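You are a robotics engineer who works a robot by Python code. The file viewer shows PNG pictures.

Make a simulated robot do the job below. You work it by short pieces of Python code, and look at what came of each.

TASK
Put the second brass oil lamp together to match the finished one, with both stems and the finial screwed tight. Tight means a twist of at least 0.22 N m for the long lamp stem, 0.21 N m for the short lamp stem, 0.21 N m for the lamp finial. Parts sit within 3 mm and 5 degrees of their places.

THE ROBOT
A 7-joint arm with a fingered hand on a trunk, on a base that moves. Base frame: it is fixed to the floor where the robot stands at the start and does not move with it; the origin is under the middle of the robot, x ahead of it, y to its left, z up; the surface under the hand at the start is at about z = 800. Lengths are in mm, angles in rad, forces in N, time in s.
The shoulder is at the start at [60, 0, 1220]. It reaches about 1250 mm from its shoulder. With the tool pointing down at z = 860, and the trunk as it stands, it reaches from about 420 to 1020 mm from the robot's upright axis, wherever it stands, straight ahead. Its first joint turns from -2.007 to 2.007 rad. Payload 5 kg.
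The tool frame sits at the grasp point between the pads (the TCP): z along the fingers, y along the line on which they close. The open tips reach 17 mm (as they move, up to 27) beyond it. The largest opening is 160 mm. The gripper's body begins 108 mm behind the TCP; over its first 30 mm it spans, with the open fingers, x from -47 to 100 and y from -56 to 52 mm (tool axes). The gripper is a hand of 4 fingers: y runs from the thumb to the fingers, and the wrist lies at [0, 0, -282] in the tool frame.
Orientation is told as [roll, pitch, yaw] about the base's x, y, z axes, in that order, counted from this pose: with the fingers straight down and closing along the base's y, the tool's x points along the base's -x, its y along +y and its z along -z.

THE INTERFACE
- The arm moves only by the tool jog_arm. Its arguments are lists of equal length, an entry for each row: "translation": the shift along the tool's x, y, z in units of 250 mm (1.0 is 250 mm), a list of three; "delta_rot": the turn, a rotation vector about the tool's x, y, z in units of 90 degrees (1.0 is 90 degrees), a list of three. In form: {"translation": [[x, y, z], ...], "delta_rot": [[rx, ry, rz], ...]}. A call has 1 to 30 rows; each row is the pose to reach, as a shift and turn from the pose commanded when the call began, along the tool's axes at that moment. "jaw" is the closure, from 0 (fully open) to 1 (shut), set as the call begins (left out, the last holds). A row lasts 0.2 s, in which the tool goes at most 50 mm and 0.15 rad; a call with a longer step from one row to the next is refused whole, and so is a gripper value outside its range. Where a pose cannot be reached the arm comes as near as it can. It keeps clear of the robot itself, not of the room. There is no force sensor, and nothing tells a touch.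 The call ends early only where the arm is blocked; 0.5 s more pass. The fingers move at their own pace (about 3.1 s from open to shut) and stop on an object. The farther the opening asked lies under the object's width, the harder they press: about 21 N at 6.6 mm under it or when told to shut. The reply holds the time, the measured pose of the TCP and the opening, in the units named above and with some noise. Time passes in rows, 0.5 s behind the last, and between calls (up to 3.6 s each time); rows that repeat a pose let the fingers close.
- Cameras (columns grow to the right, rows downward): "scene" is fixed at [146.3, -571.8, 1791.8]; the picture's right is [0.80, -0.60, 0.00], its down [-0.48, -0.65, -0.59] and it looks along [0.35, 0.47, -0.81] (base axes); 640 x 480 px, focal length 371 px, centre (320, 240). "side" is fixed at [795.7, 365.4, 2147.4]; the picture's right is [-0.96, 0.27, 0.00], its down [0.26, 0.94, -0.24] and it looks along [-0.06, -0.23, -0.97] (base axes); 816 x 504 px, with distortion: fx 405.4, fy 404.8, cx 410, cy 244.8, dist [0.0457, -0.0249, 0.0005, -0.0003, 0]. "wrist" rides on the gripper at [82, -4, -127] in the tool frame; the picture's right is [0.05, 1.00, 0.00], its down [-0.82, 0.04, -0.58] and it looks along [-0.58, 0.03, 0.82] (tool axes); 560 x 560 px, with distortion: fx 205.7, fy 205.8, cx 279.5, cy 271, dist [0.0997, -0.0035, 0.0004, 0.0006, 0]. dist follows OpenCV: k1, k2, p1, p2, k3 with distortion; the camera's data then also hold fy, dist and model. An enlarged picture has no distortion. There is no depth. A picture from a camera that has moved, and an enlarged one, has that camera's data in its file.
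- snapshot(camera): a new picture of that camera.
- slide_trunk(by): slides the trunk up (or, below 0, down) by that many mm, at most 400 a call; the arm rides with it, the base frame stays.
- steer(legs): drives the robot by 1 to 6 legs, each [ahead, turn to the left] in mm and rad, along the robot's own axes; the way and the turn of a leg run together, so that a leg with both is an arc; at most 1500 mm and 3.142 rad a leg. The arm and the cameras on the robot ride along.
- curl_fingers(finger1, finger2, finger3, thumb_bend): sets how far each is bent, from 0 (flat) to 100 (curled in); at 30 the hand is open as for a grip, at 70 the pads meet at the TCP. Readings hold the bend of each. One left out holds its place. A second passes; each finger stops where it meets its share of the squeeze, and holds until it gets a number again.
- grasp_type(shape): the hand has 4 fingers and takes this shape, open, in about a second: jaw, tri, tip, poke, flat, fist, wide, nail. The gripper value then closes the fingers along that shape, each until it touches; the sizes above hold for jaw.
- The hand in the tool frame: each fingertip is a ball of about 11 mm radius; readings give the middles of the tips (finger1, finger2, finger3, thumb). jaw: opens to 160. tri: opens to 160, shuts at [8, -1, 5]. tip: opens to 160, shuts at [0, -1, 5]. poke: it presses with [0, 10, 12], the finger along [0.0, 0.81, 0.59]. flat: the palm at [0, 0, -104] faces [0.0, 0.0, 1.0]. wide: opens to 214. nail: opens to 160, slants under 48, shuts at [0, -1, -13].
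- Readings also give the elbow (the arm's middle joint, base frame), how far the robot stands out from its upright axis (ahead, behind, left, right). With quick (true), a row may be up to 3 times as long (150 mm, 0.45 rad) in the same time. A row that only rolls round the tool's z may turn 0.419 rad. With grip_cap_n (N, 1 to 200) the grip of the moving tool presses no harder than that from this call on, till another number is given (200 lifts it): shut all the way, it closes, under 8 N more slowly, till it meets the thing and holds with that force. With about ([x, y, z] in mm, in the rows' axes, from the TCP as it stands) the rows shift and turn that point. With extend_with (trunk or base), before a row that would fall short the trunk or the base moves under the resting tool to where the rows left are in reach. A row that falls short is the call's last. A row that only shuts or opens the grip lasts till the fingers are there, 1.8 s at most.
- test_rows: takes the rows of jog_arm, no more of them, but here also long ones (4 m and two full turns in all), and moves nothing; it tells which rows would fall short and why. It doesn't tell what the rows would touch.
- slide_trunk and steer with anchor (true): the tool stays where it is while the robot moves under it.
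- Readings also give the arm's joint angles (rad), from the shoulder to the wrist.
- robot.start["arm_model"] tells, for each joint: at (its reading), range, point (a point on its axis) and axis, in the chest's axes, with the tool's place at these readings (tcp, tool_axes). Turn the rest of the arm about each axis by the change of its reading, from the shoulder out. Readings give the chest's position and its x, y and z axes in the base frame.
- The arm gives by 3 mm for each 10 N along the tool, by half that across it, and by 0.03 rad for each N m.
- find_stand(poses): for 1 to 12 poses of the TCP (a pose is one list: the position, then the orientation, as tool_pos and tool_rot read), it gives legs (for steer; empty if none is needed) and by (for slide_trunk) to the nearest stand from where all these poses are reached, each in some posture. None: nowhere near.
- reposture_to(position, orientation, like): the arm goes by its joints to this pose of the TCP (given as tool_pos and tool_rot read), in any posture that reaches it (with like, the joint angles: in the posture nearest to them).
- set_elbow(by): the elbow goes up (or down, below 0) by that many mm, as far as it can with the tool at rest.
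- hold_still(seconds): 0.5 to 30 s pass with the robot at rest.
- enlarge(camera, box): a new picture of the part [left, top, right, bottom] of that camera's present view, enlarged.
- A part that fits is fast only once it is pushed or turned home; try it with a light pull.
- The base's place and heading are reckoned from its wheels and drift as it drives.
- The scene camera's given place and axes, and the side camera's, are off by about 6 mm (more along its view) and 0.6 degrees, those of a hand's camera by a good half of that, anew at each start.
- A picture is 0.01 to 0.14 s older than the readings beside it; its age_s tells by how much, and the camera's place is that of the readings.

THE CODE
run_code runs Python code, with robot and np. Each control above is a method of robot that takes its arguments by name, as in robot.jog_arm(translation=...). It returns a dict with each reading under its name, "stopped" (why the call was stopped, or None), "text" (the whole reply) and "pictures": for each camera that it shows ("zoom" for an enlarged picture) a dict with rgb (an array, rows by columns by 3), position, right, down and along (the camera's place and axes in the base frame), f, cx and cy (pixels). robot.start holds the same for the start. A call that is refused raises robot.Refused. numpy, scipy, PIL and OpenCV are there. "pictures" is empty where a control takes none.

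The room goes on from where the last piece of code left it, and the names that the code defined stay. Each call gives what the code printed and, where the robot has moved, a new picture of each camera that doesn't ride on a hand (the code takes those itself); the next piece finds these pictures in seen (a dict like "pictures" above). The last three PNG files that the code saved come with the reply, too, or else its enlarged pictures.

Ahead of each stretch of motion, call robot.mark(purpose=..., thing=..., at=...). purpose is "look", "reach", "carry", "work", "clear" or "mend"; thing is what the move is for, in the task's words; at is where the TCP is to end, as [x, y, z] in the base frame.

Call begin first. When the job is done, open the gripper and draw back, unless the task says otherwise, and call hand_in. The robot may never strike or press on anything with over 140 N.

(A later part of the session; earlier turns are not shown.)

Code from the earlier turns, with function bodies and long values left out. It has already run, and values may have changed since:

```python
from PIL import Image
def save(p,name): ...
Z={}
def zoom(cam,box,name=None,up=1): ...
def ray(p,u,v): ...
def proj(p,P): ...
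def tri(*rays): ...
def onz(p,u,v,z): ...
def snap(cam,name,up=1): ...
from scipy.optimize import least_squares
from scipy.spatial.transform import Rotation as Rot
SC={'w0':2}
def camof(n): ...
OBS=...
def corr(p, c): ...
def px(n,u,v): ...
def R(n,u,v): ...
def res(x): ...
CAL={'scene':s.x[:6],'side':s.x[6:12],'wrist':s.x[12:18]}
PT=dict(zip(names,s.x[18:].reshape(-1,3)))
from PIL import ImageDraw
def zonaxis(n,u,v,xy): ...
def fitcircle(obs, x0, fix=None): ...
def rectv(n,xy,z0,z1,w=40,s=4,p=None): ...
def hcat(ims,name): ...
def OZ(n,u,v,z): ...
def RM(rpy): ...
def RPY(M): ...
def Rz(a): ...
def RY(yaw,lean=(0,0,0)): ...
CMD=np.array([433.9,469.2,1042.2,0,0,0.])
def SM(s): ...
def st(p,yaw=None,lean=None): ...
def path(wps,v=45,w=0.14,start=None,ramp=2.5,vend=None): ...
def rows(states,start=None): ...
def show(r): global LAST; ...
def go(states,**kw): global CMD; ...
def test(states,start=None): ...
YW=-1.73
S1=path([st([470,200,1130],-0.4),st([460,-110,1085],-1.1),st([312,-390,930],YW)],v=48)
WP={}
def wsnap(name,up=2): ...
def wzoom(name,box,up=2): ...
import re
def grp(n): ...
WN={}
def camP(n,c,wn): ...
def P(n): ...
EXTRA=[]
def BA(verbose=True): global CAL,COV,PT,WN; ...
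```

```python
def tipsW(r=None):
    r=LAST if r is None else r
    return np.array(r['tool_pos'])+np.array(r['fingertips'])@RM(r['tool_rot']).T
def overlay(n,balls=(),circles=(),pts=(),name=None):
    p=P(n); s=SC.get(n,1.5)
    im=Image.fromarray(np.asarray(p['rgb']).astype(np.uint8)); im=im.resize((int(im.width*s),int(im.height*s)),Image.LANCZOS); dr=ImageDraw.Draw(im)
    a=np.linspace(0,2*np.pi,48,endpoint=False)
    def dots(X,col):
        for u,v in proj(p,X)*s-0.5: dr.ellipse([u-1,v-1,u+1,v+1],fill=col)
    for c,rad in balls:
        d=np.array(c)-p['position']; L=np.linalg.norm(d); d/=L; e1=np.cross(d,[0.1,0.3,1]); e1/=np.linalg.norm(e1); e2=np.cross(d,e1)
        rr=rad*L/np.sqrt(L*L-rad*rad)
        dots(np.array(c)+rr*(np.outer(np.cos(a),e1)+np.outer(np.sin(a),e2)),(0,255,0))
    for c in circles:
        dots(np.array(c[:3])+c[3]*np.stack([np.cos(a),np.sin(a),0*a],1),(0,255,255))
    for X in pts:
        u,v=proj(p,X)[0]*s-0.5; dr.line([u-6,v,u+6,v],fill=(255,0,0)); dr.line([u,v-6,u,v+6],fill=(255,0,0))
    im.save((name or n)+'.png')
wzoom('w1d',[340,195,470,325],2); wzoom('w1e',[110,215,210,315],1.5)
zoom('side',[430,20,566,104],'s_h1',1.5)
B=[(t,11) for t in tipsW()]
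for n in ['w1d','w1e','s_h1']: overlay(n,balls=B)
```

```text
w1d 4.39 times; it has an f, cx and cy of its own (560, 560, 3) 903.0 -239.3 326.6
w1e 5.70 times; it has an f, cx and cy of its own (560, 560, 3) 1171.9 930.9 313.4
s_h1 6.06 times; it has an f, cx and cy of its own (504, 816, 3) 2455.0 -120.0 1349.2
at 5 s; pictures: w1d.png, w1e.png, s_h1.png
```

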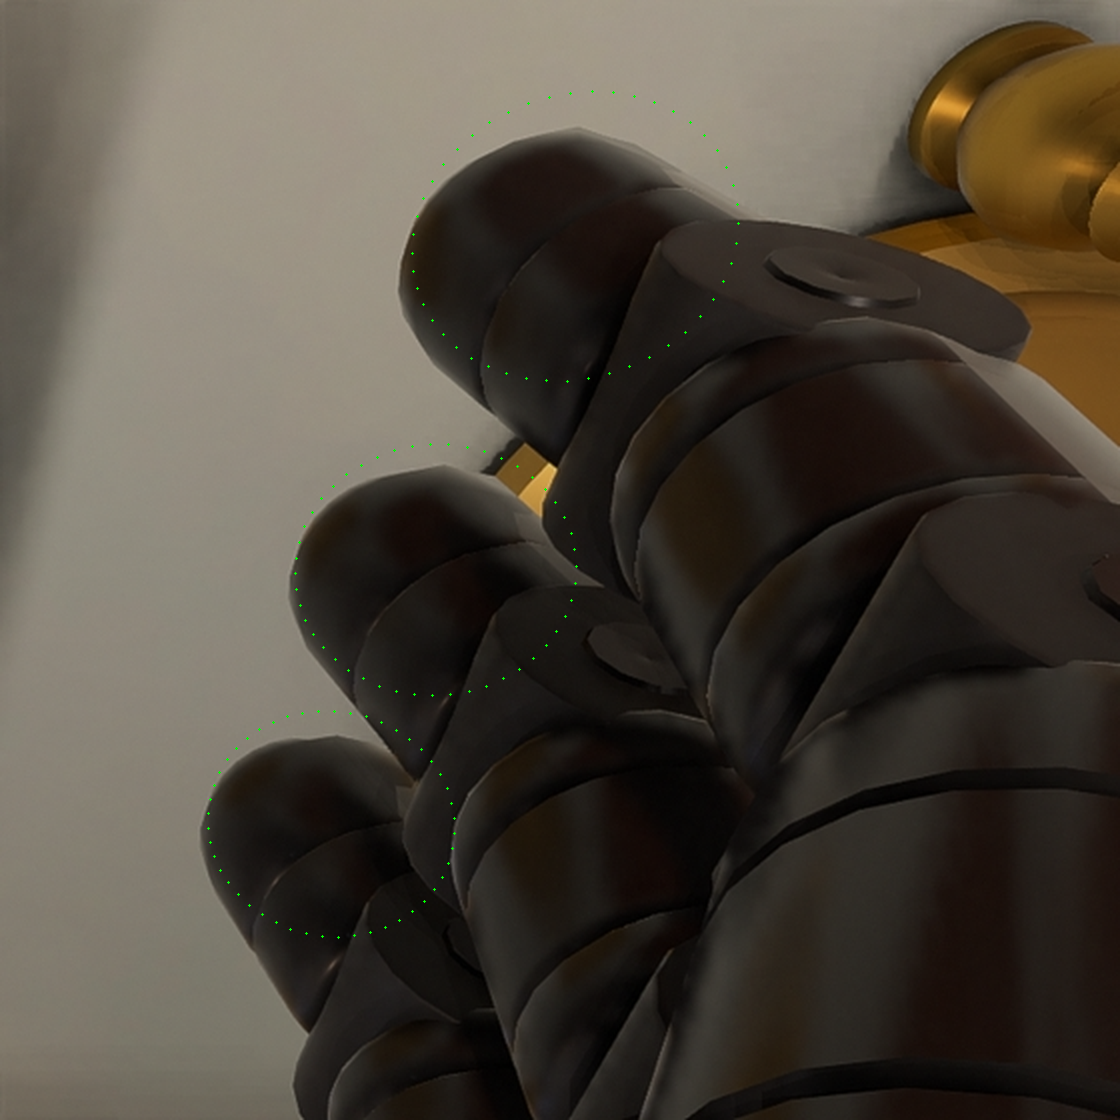

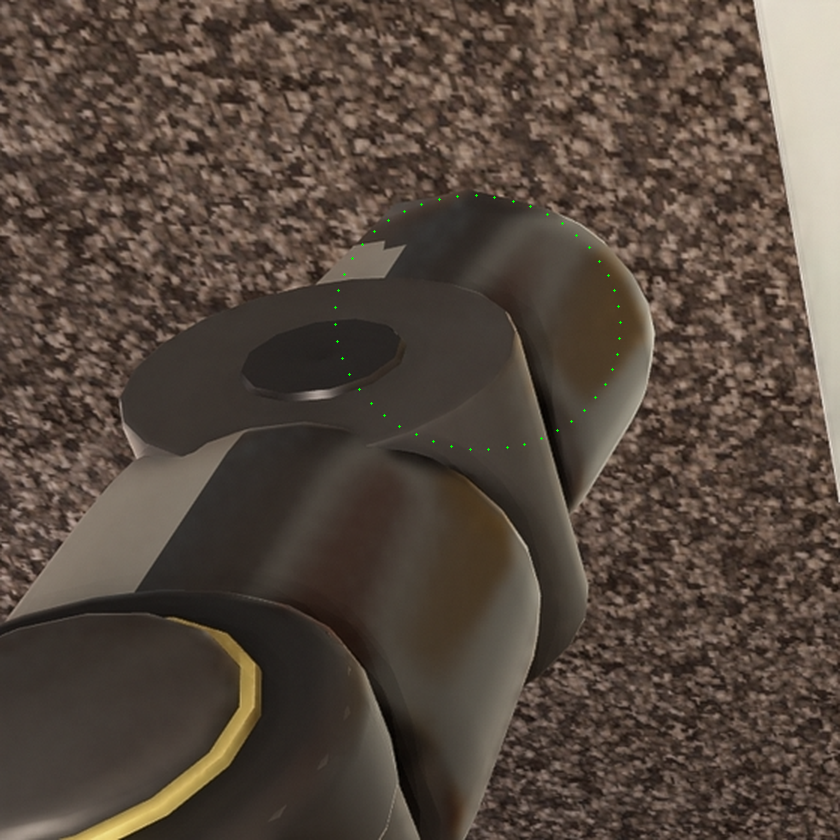

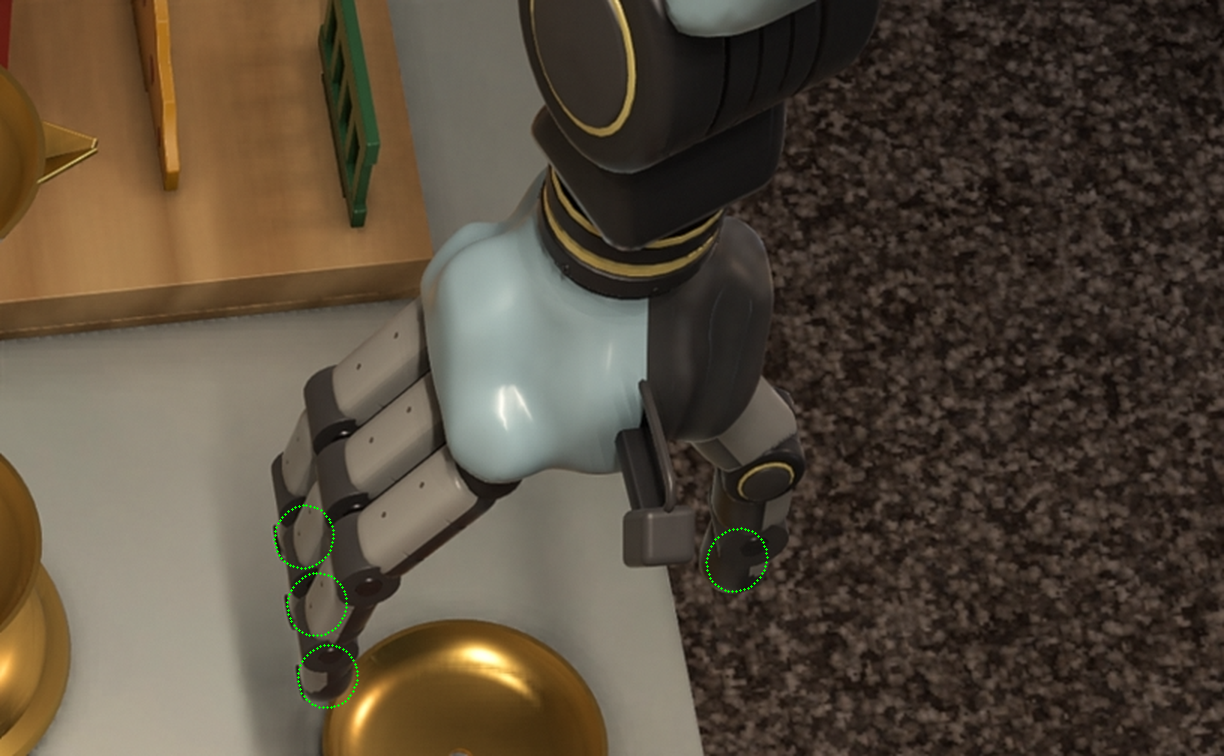

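```python
robot.mark(purpose='reach',thing='lamp drip dish',at=[314,-393,817])
r=go(path([st([314.0,-393.6,818.0])],v=30))
wsnap('w2',1.5); wzoom('w2a',[190,175,380,365],2)
zoom('side',[430,50,566,134],'s_h2',1.5)
print(tipsW())
```

```text
t 6.8 pos [312.9, -392.9, 817.2] rot [0.002, 0.001, -1.729] err [-1.1  0.7 -0.8] [ 0.7 -2.1  1. ] w 135.7 stop None
  tips [[30.6, 79.3, 6.7], [-0.1, 78.9, 6.5], [-30.1, 79.4, 7.4], [-0.3, -81.0, 4.9]] bend [36.0, 36.0, 36.0, 36.0]
  q [0.944, 0.763, -0.063, 2.272, 0.396, 0.117, -1.223] elbow [277.9, -304.4, 1552.7] chest [-0.4, -0.5, 1220.4]
w2a 3.01 times; it has an f, cx and cy of its own (560, 560, 3) 618.6 264.5 282.8
s_h2 6.04 times; it has an f, cx and cy of its own (504, 816, 3) 2448.9 -119.3 1168.4
[[ 396.04 -375.17  810.69]
 [ 390.81 -405.42  810.86]
 [ 386.58 -435.13  809.93]
 [ 232.87 -380.43  812.14]]
at 7 s; pictures: scene, side, w2.png, w2a.png, s_h2.png
```

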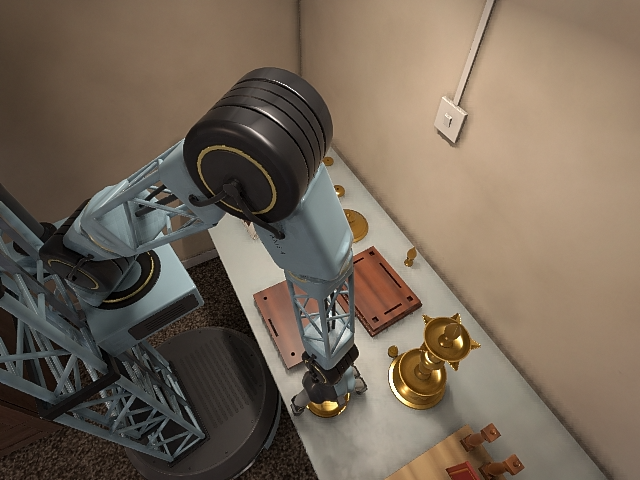

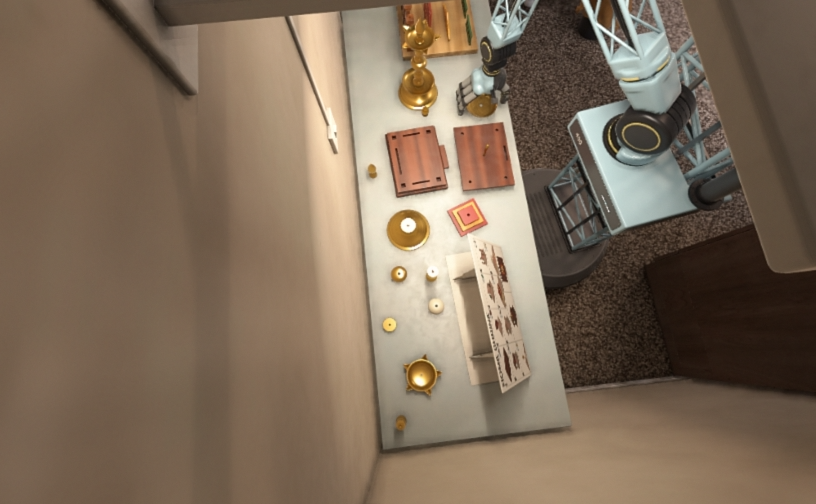

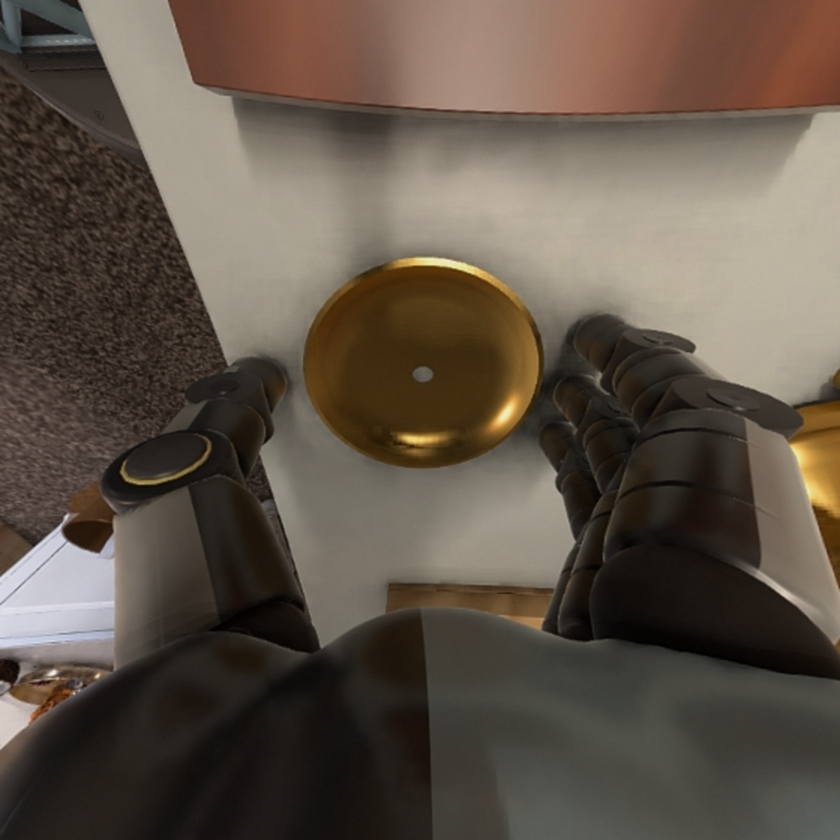

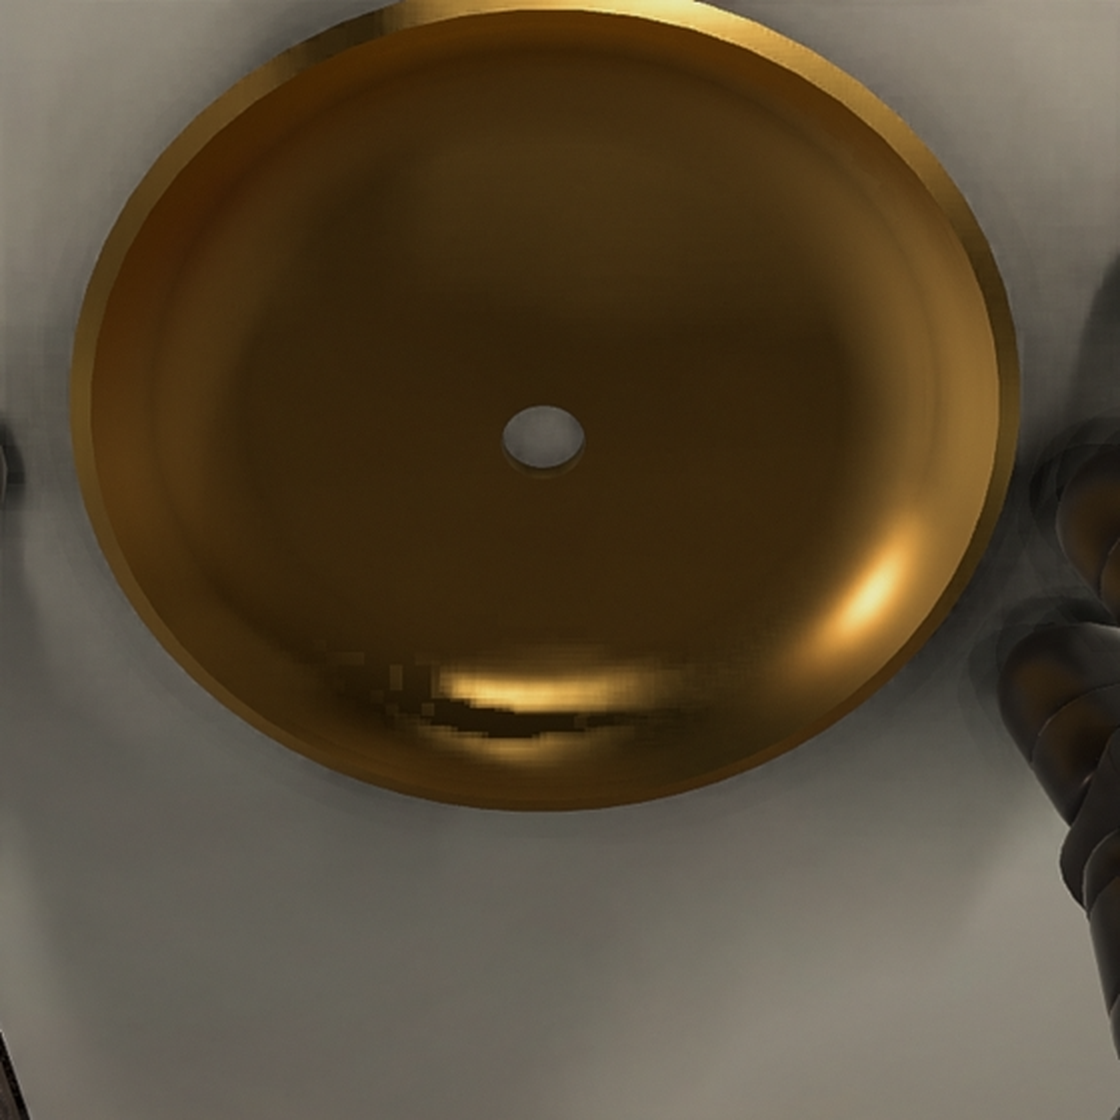

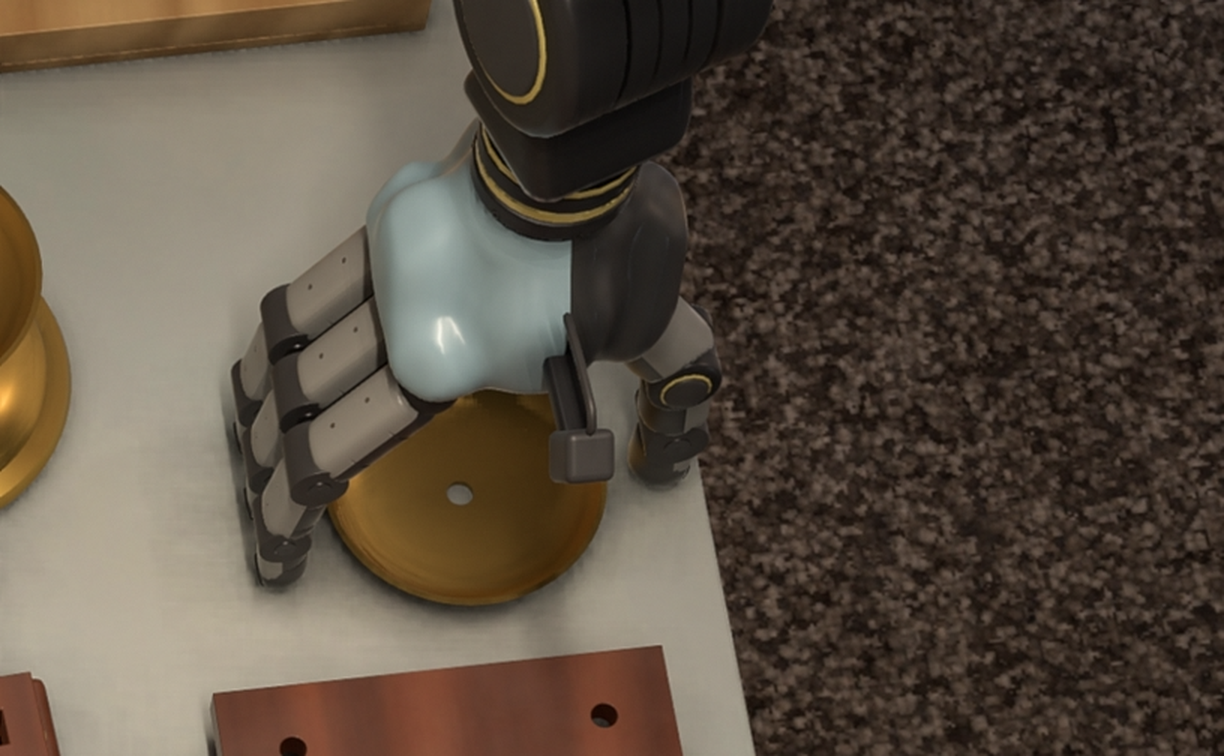

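```python
OBS['dish'].append(('w2a',543,437))
OBS['roofc']=[('w2',194,83),('s_h2',661,647),('c_e',160,258),('w1',429,196)]
BA(False); print(PT['dish'],PT['roofc'],PT['stud0'])
robot.mark(purpose='reach',thing='lamp drip dish',at=[314,-393,817])
r=go([CMD.copy()],jaw=0.42,grip_cap_n=18)
wsnap('w3',1.5); wzoom('w3a',[180,160,390,370],2)
zoom('side',[430,50,566,134],'s_h3',1.5)
```

```text
{'scene': array([ 3.41, -2.36, -0.2 ,  0.23,  0.32, -0.25]), 'side': array([ 0.33, -0.2 ,  4.36,  0.01,  0.  , -0.09]), 'wrist': array([-1.53, -1.31, -2.25, -0.17, -0.24,  0.08])} sd wrist [1.51 1.82 2.8  0.18 0.16 0.16] cost 8.2 n 50
[ 313.14 -391.69  802.61] [ 267.33 -289.26  831.31] [699.    -2.14 873.81]
t 7.5 pos [312.9, -393.8, 818.3] rot [0.002, 0.001, -1.729] err [-1.1 -0.2  0.3] [ 0.7 -2.1  1. ] w 120.8 stop None
  tips [[29.6, 67.1, 5.7], [-0.2, 67.0, 5.6], [-30.1, 66.9, 5.9], [0.4, -70.9, 4.8]] bend [42.0, 42.0, 42.0, 39.0]
  q [0.942, 0.759, -0.063, 2.274, 0.396, 0.119, -1.223] elbow [282.7, -306.2, 1553.1] chest [-0.2, -0.4, 1220.4]
w3a 2.73 times; it has an f, cx and cy of its own (560, 560, 3) 562.2 266.2 295.2
s_h3 6.04 times; it has an f, cx and cy of its own (504, 816, 3) 2448.9 -119.3 1168.4
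at 7 s; pictures: scene, side, w3.png, w3a.png, s_h3.png
```

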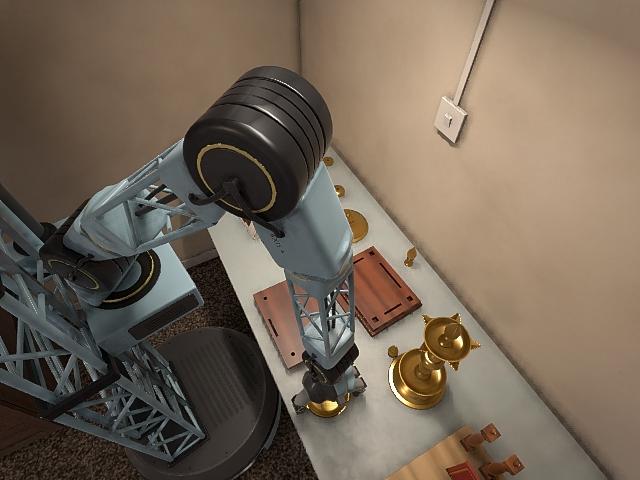

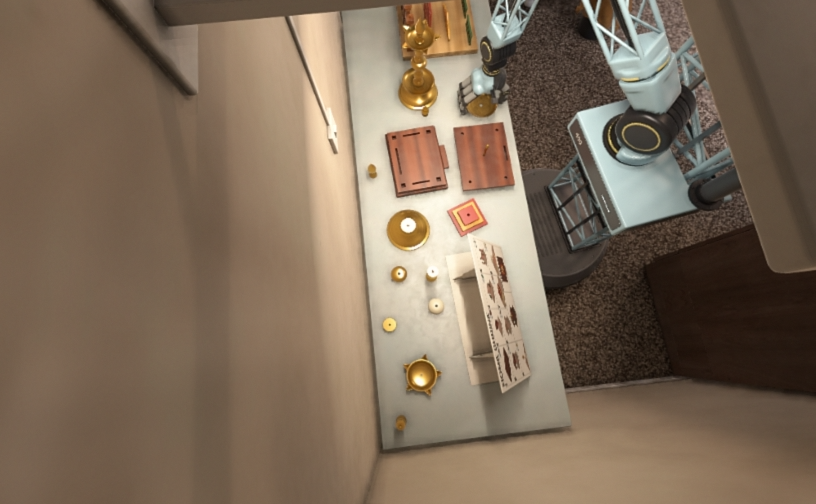

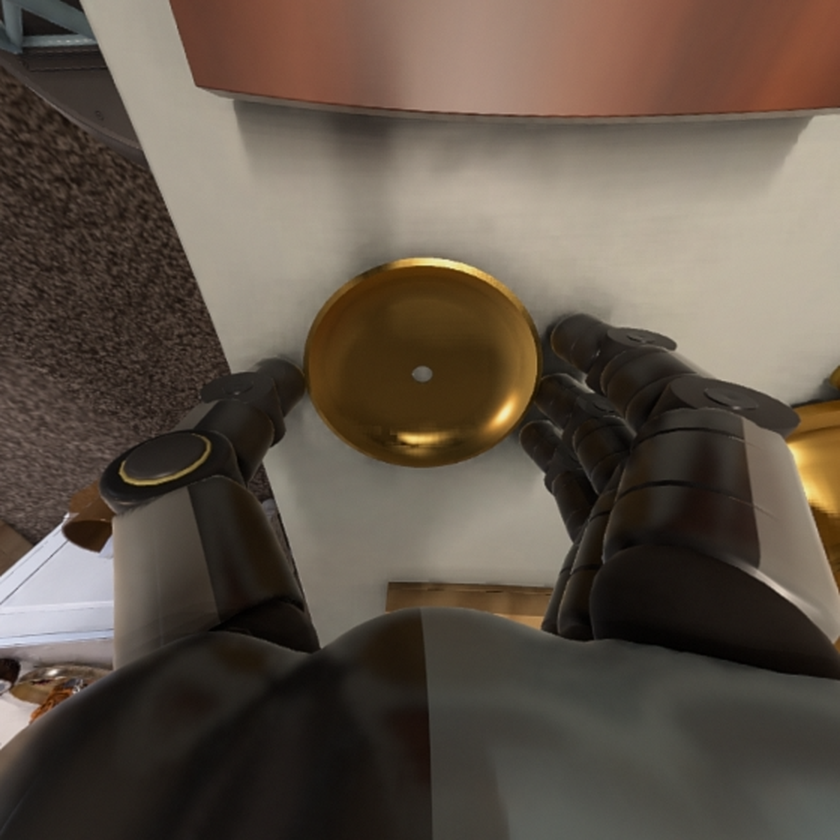

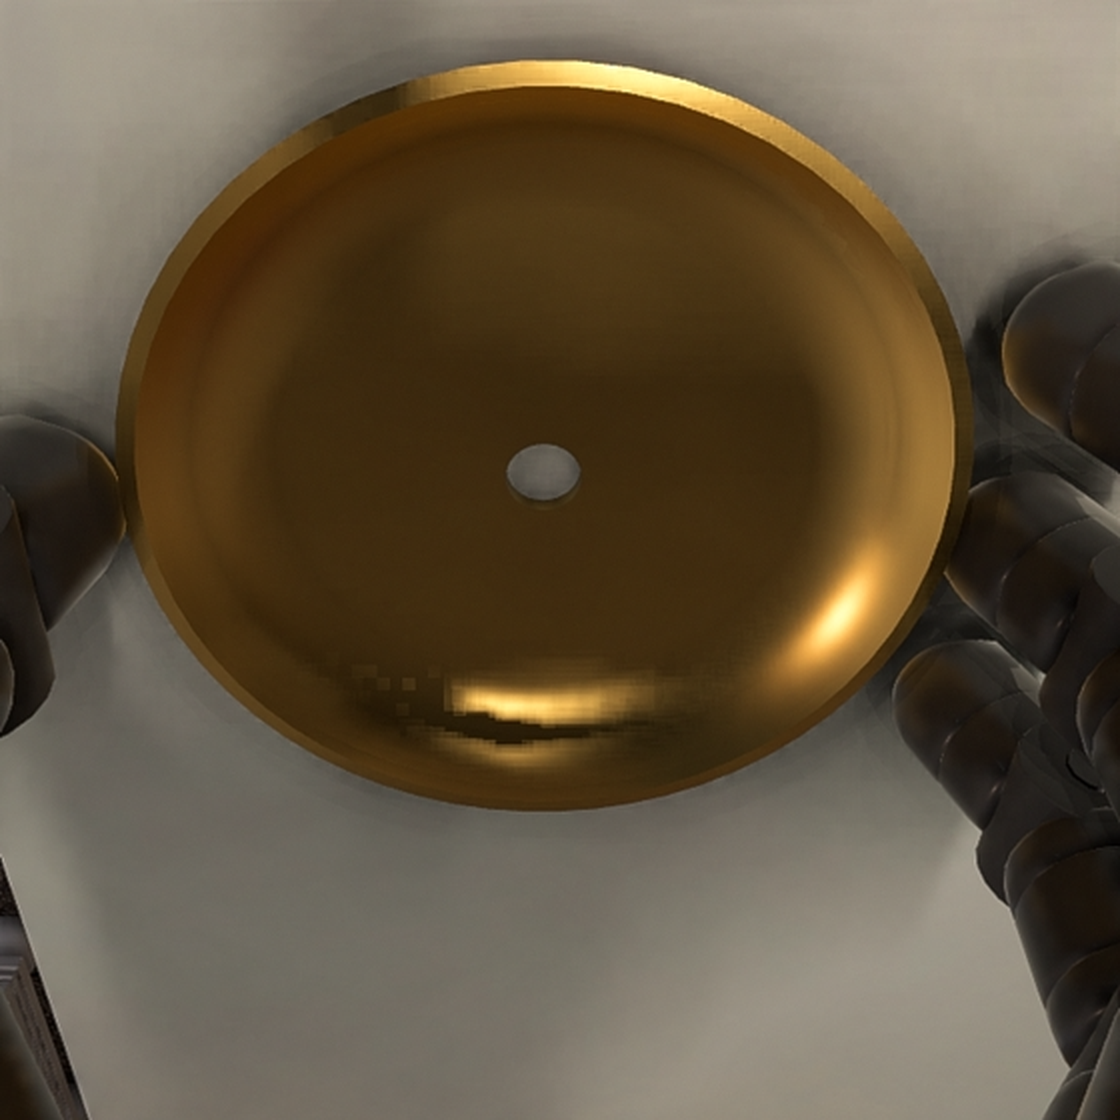

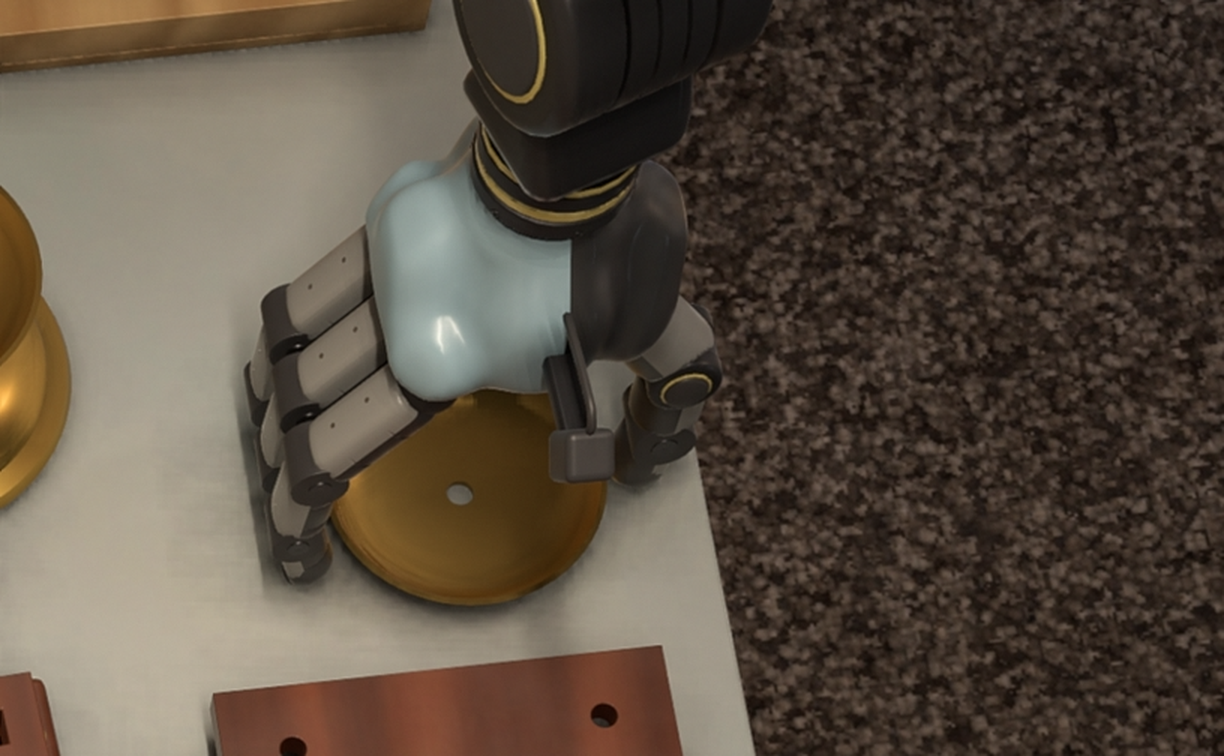

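```python
wzoom('w3b',[180,160,390,370],1.5)
r=robot.test_rows(**rows([CMD+np.array([0,0,10,0,0,0])])); print(r['text'])
```

```text
w3b 2.73 times; it has an f, cx and cy of its own (560, 560, 3) 562.2 266.2 295.2
every row is in reach
fingertips at the last pose, as now bent (base frame): [[384.0, -374.0, 821.0], [379.0, -404.0, 821.0], [375.0, -434.0, 821.0], [243.0, -382.0, 822.0]]
at 7 s; pictures: scene, side, w3b.png
```

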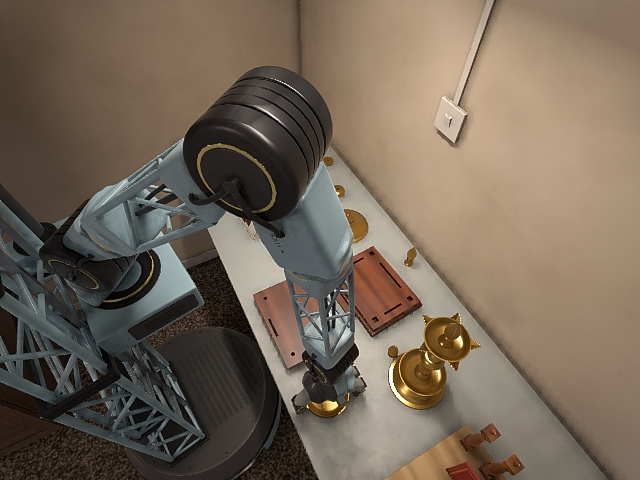

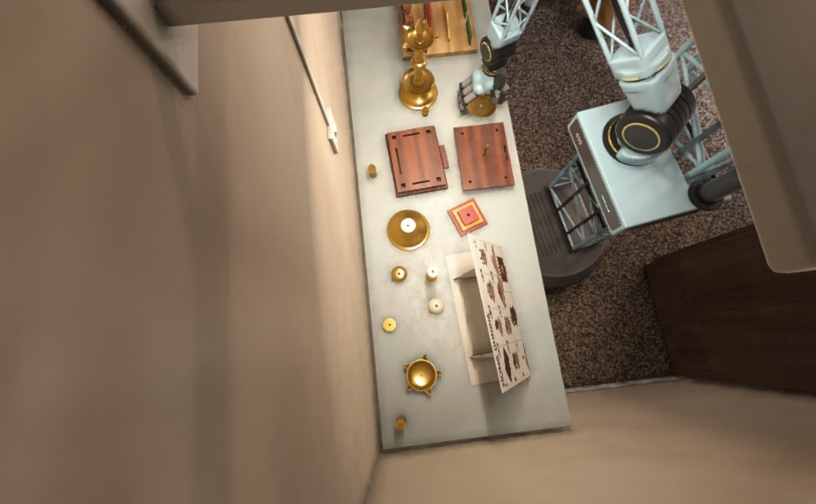

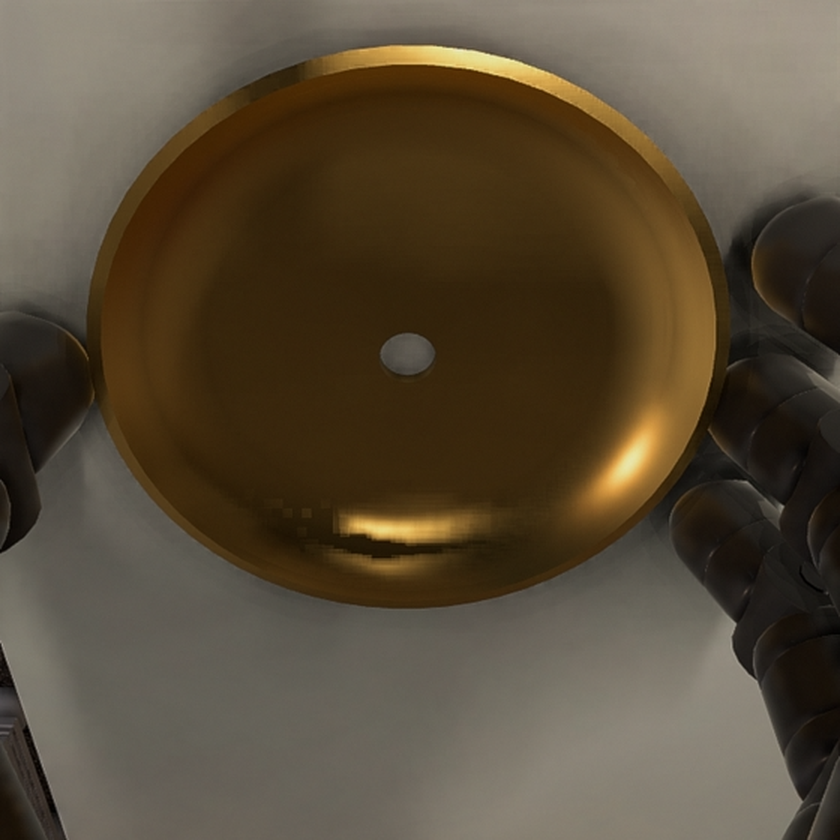

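```python
robot.mark(purpose='carry',thing='lamp drip dish',at=[320,-385,865])
r=go([CMD.copy()]*3+path([st([314,-393.6,835]),st([320,-388,865])],v=15),jaw=0.5)
wsnap('w4',1.5); wzoom('w4a',[180,160,390,370],2)
zoom('side',[430,40,566,124],'s_h4',1.5)
```

```text
t 10.1 pos [319.8, -388.0, 864.1] rot [0.001, 0.001, -1.729] err [-0.2  0.  -0.9] [ 0.8 -1.1  1. ] w 96.6 stop None
  tips [[29.8, 57.8, 6.0], [0.5, 61.9, 6.0], [-30.4, 52.8, 5.8], [-0.2, -68.9, 4.2]] bend [47.0, 44.0, 49.0, 44.0]
  q [0.876, 0.658, -0.119, 2.299, 0.38, 0.202, -1.185] elbow [270.8, -264.9, 1589.9] chest [-0.2, -0.6, 1220.3]
w4a 2.73 times; it has an f, cx and cy of its own (560, 560, 3) 562.2 266.2 295.2
s_h4 6.05 times; it has an f, cx and cy of its own (504, 816, 3) 2451.3 -119.9 1228.7
at 10 s; pictures: scene, side, w4.png, w4a.png, s_h4.png
```

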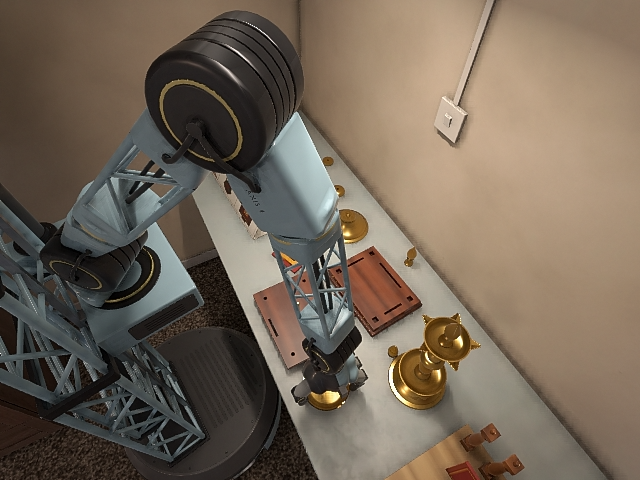

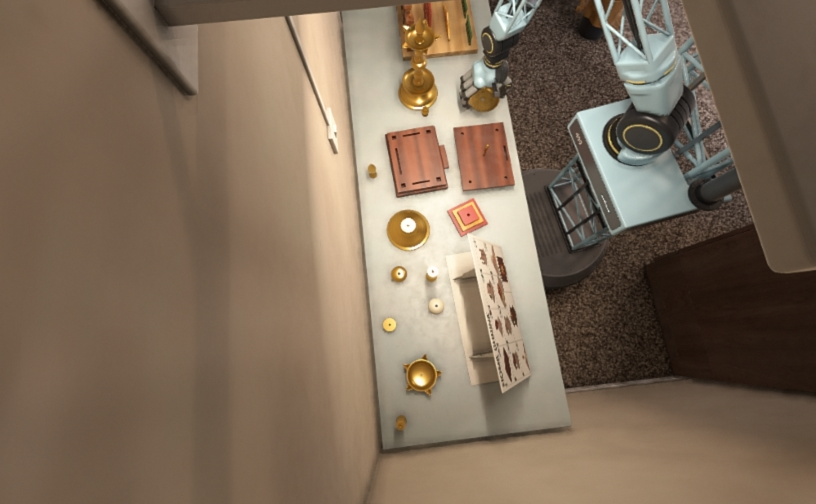

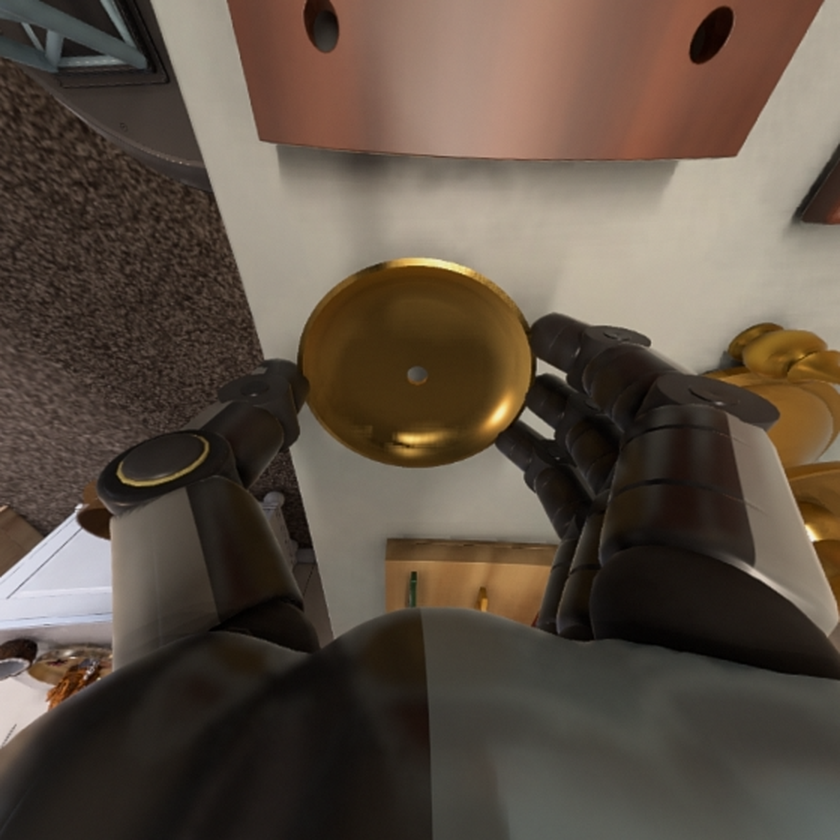

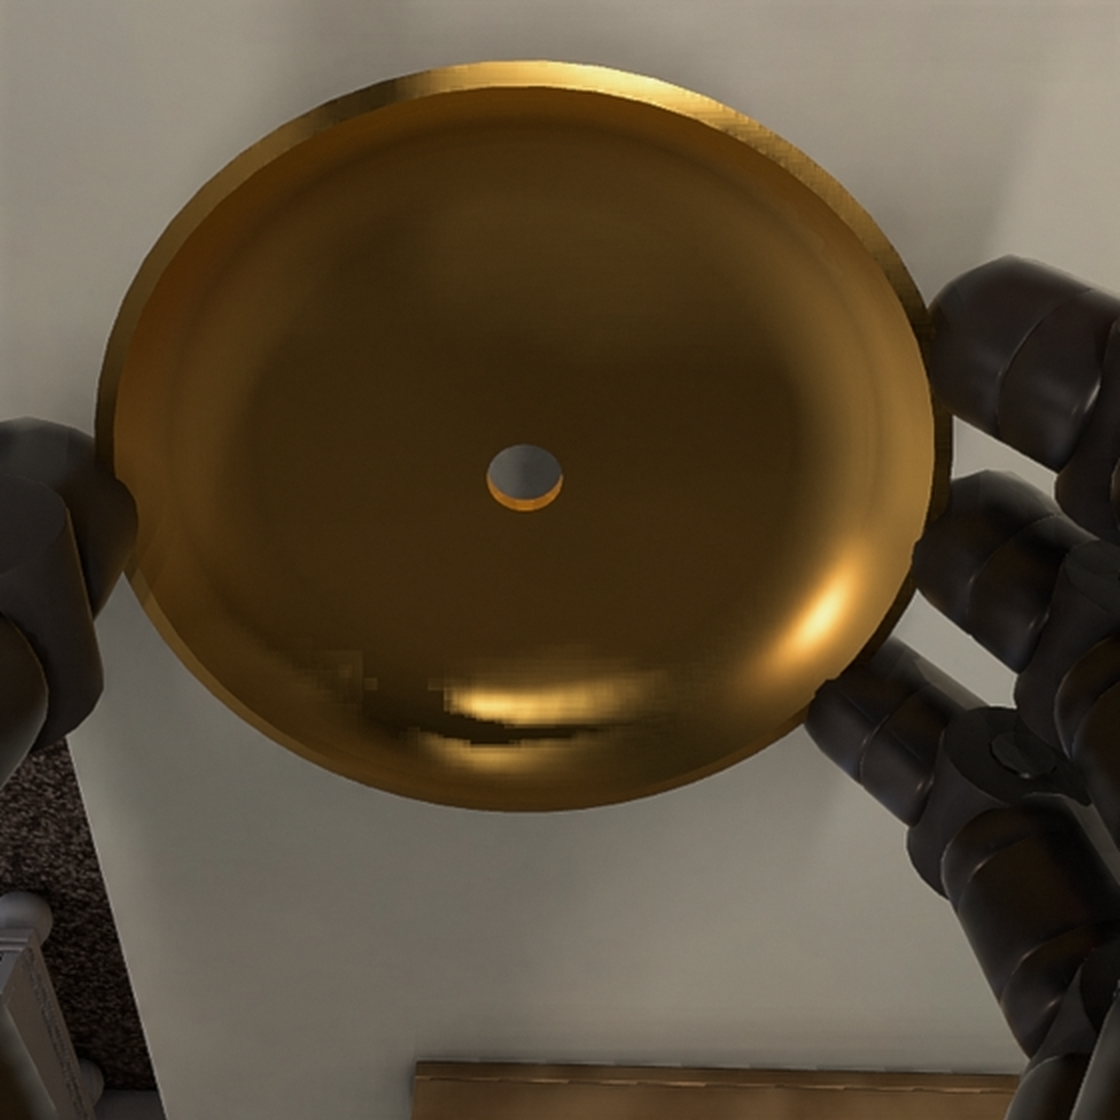

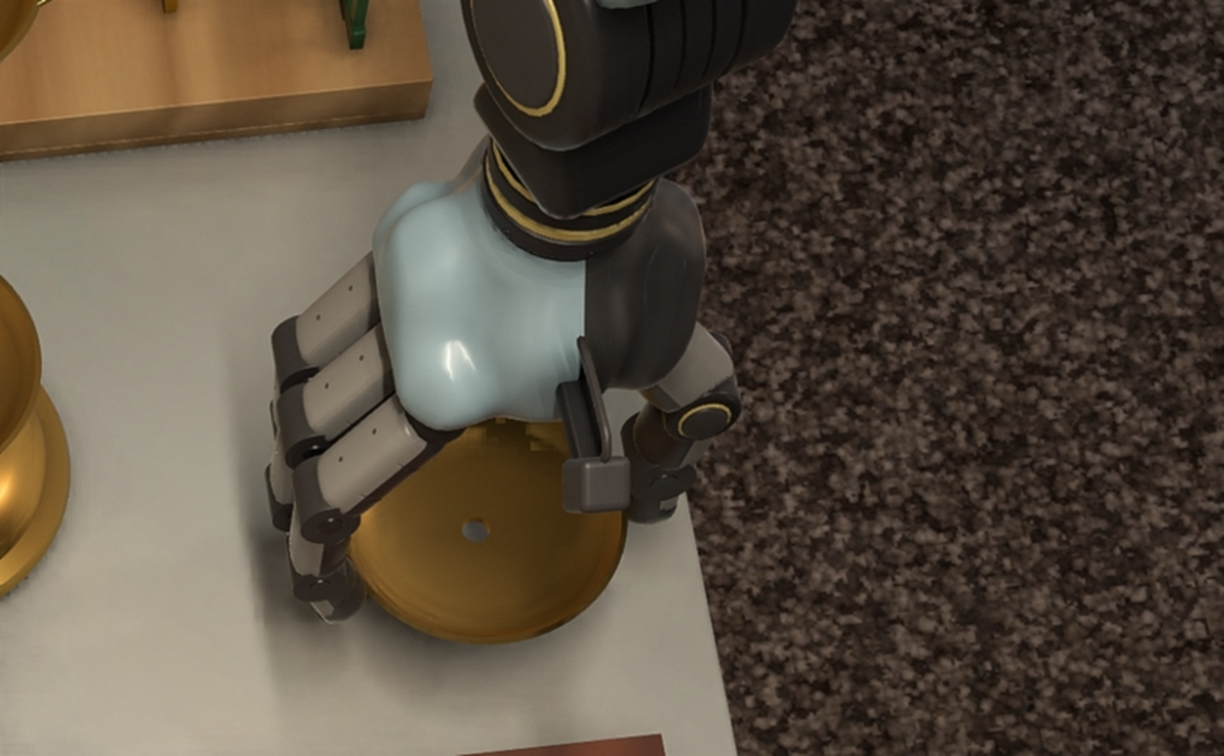

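```python
OBS['h4'].append(('w4',321,24)); OBS['h3'].append(('w4',712,36)); OBS['roofc'].append(('w4',259,140))
OBS['h4'].pop(); OBS['h3'].pop()
robot.mark(purpose='carry',thing='lamp drip dish',at=[687,-76,925])
S=path([st([370,-345,935]),st([540,-220,965]),st([687,-76,925])],v=40)
r=go(S)
wsnap('w5',1.5); wzoom('w5a',[200,60,360,220],2); wzoom('w5b',[180,160,390,370],2)
```

```text
t 13.7 pos [687.9, -74.4, 924.6] rot [-0.002, 0.0, -1.731] err [ 0.9  1.6 -0.4] [ 0.3  2.  -1. ] w 96.3 stop None
  tips [[29.8, 57.8, 6.0], [0.5, 61.9, 6.0], [-30.4, 52.8, 5.8], [-0.2, -68.9, 4.2]] bend [47.0, 44.0, 49.0, 44.0]
  q [-0.126, 0.723, -0.316, 1.894, 0.38, 0.585, -0.278] elbow [417.7, 33.2, 1566.6] chest [-0.1, -0.4, 1219.9]
w5a 3.57 times; it has an f, cx and cy of its own (560, 560, 3) 734.4 278.5 716.0
w5b 2.73 times; it has an f, cx and cy of its own (560, 560, 3) 562.2 266.2 295.2
at 14 s; pictures: scene, side, w5.png, w5a.png, w5b.png
```

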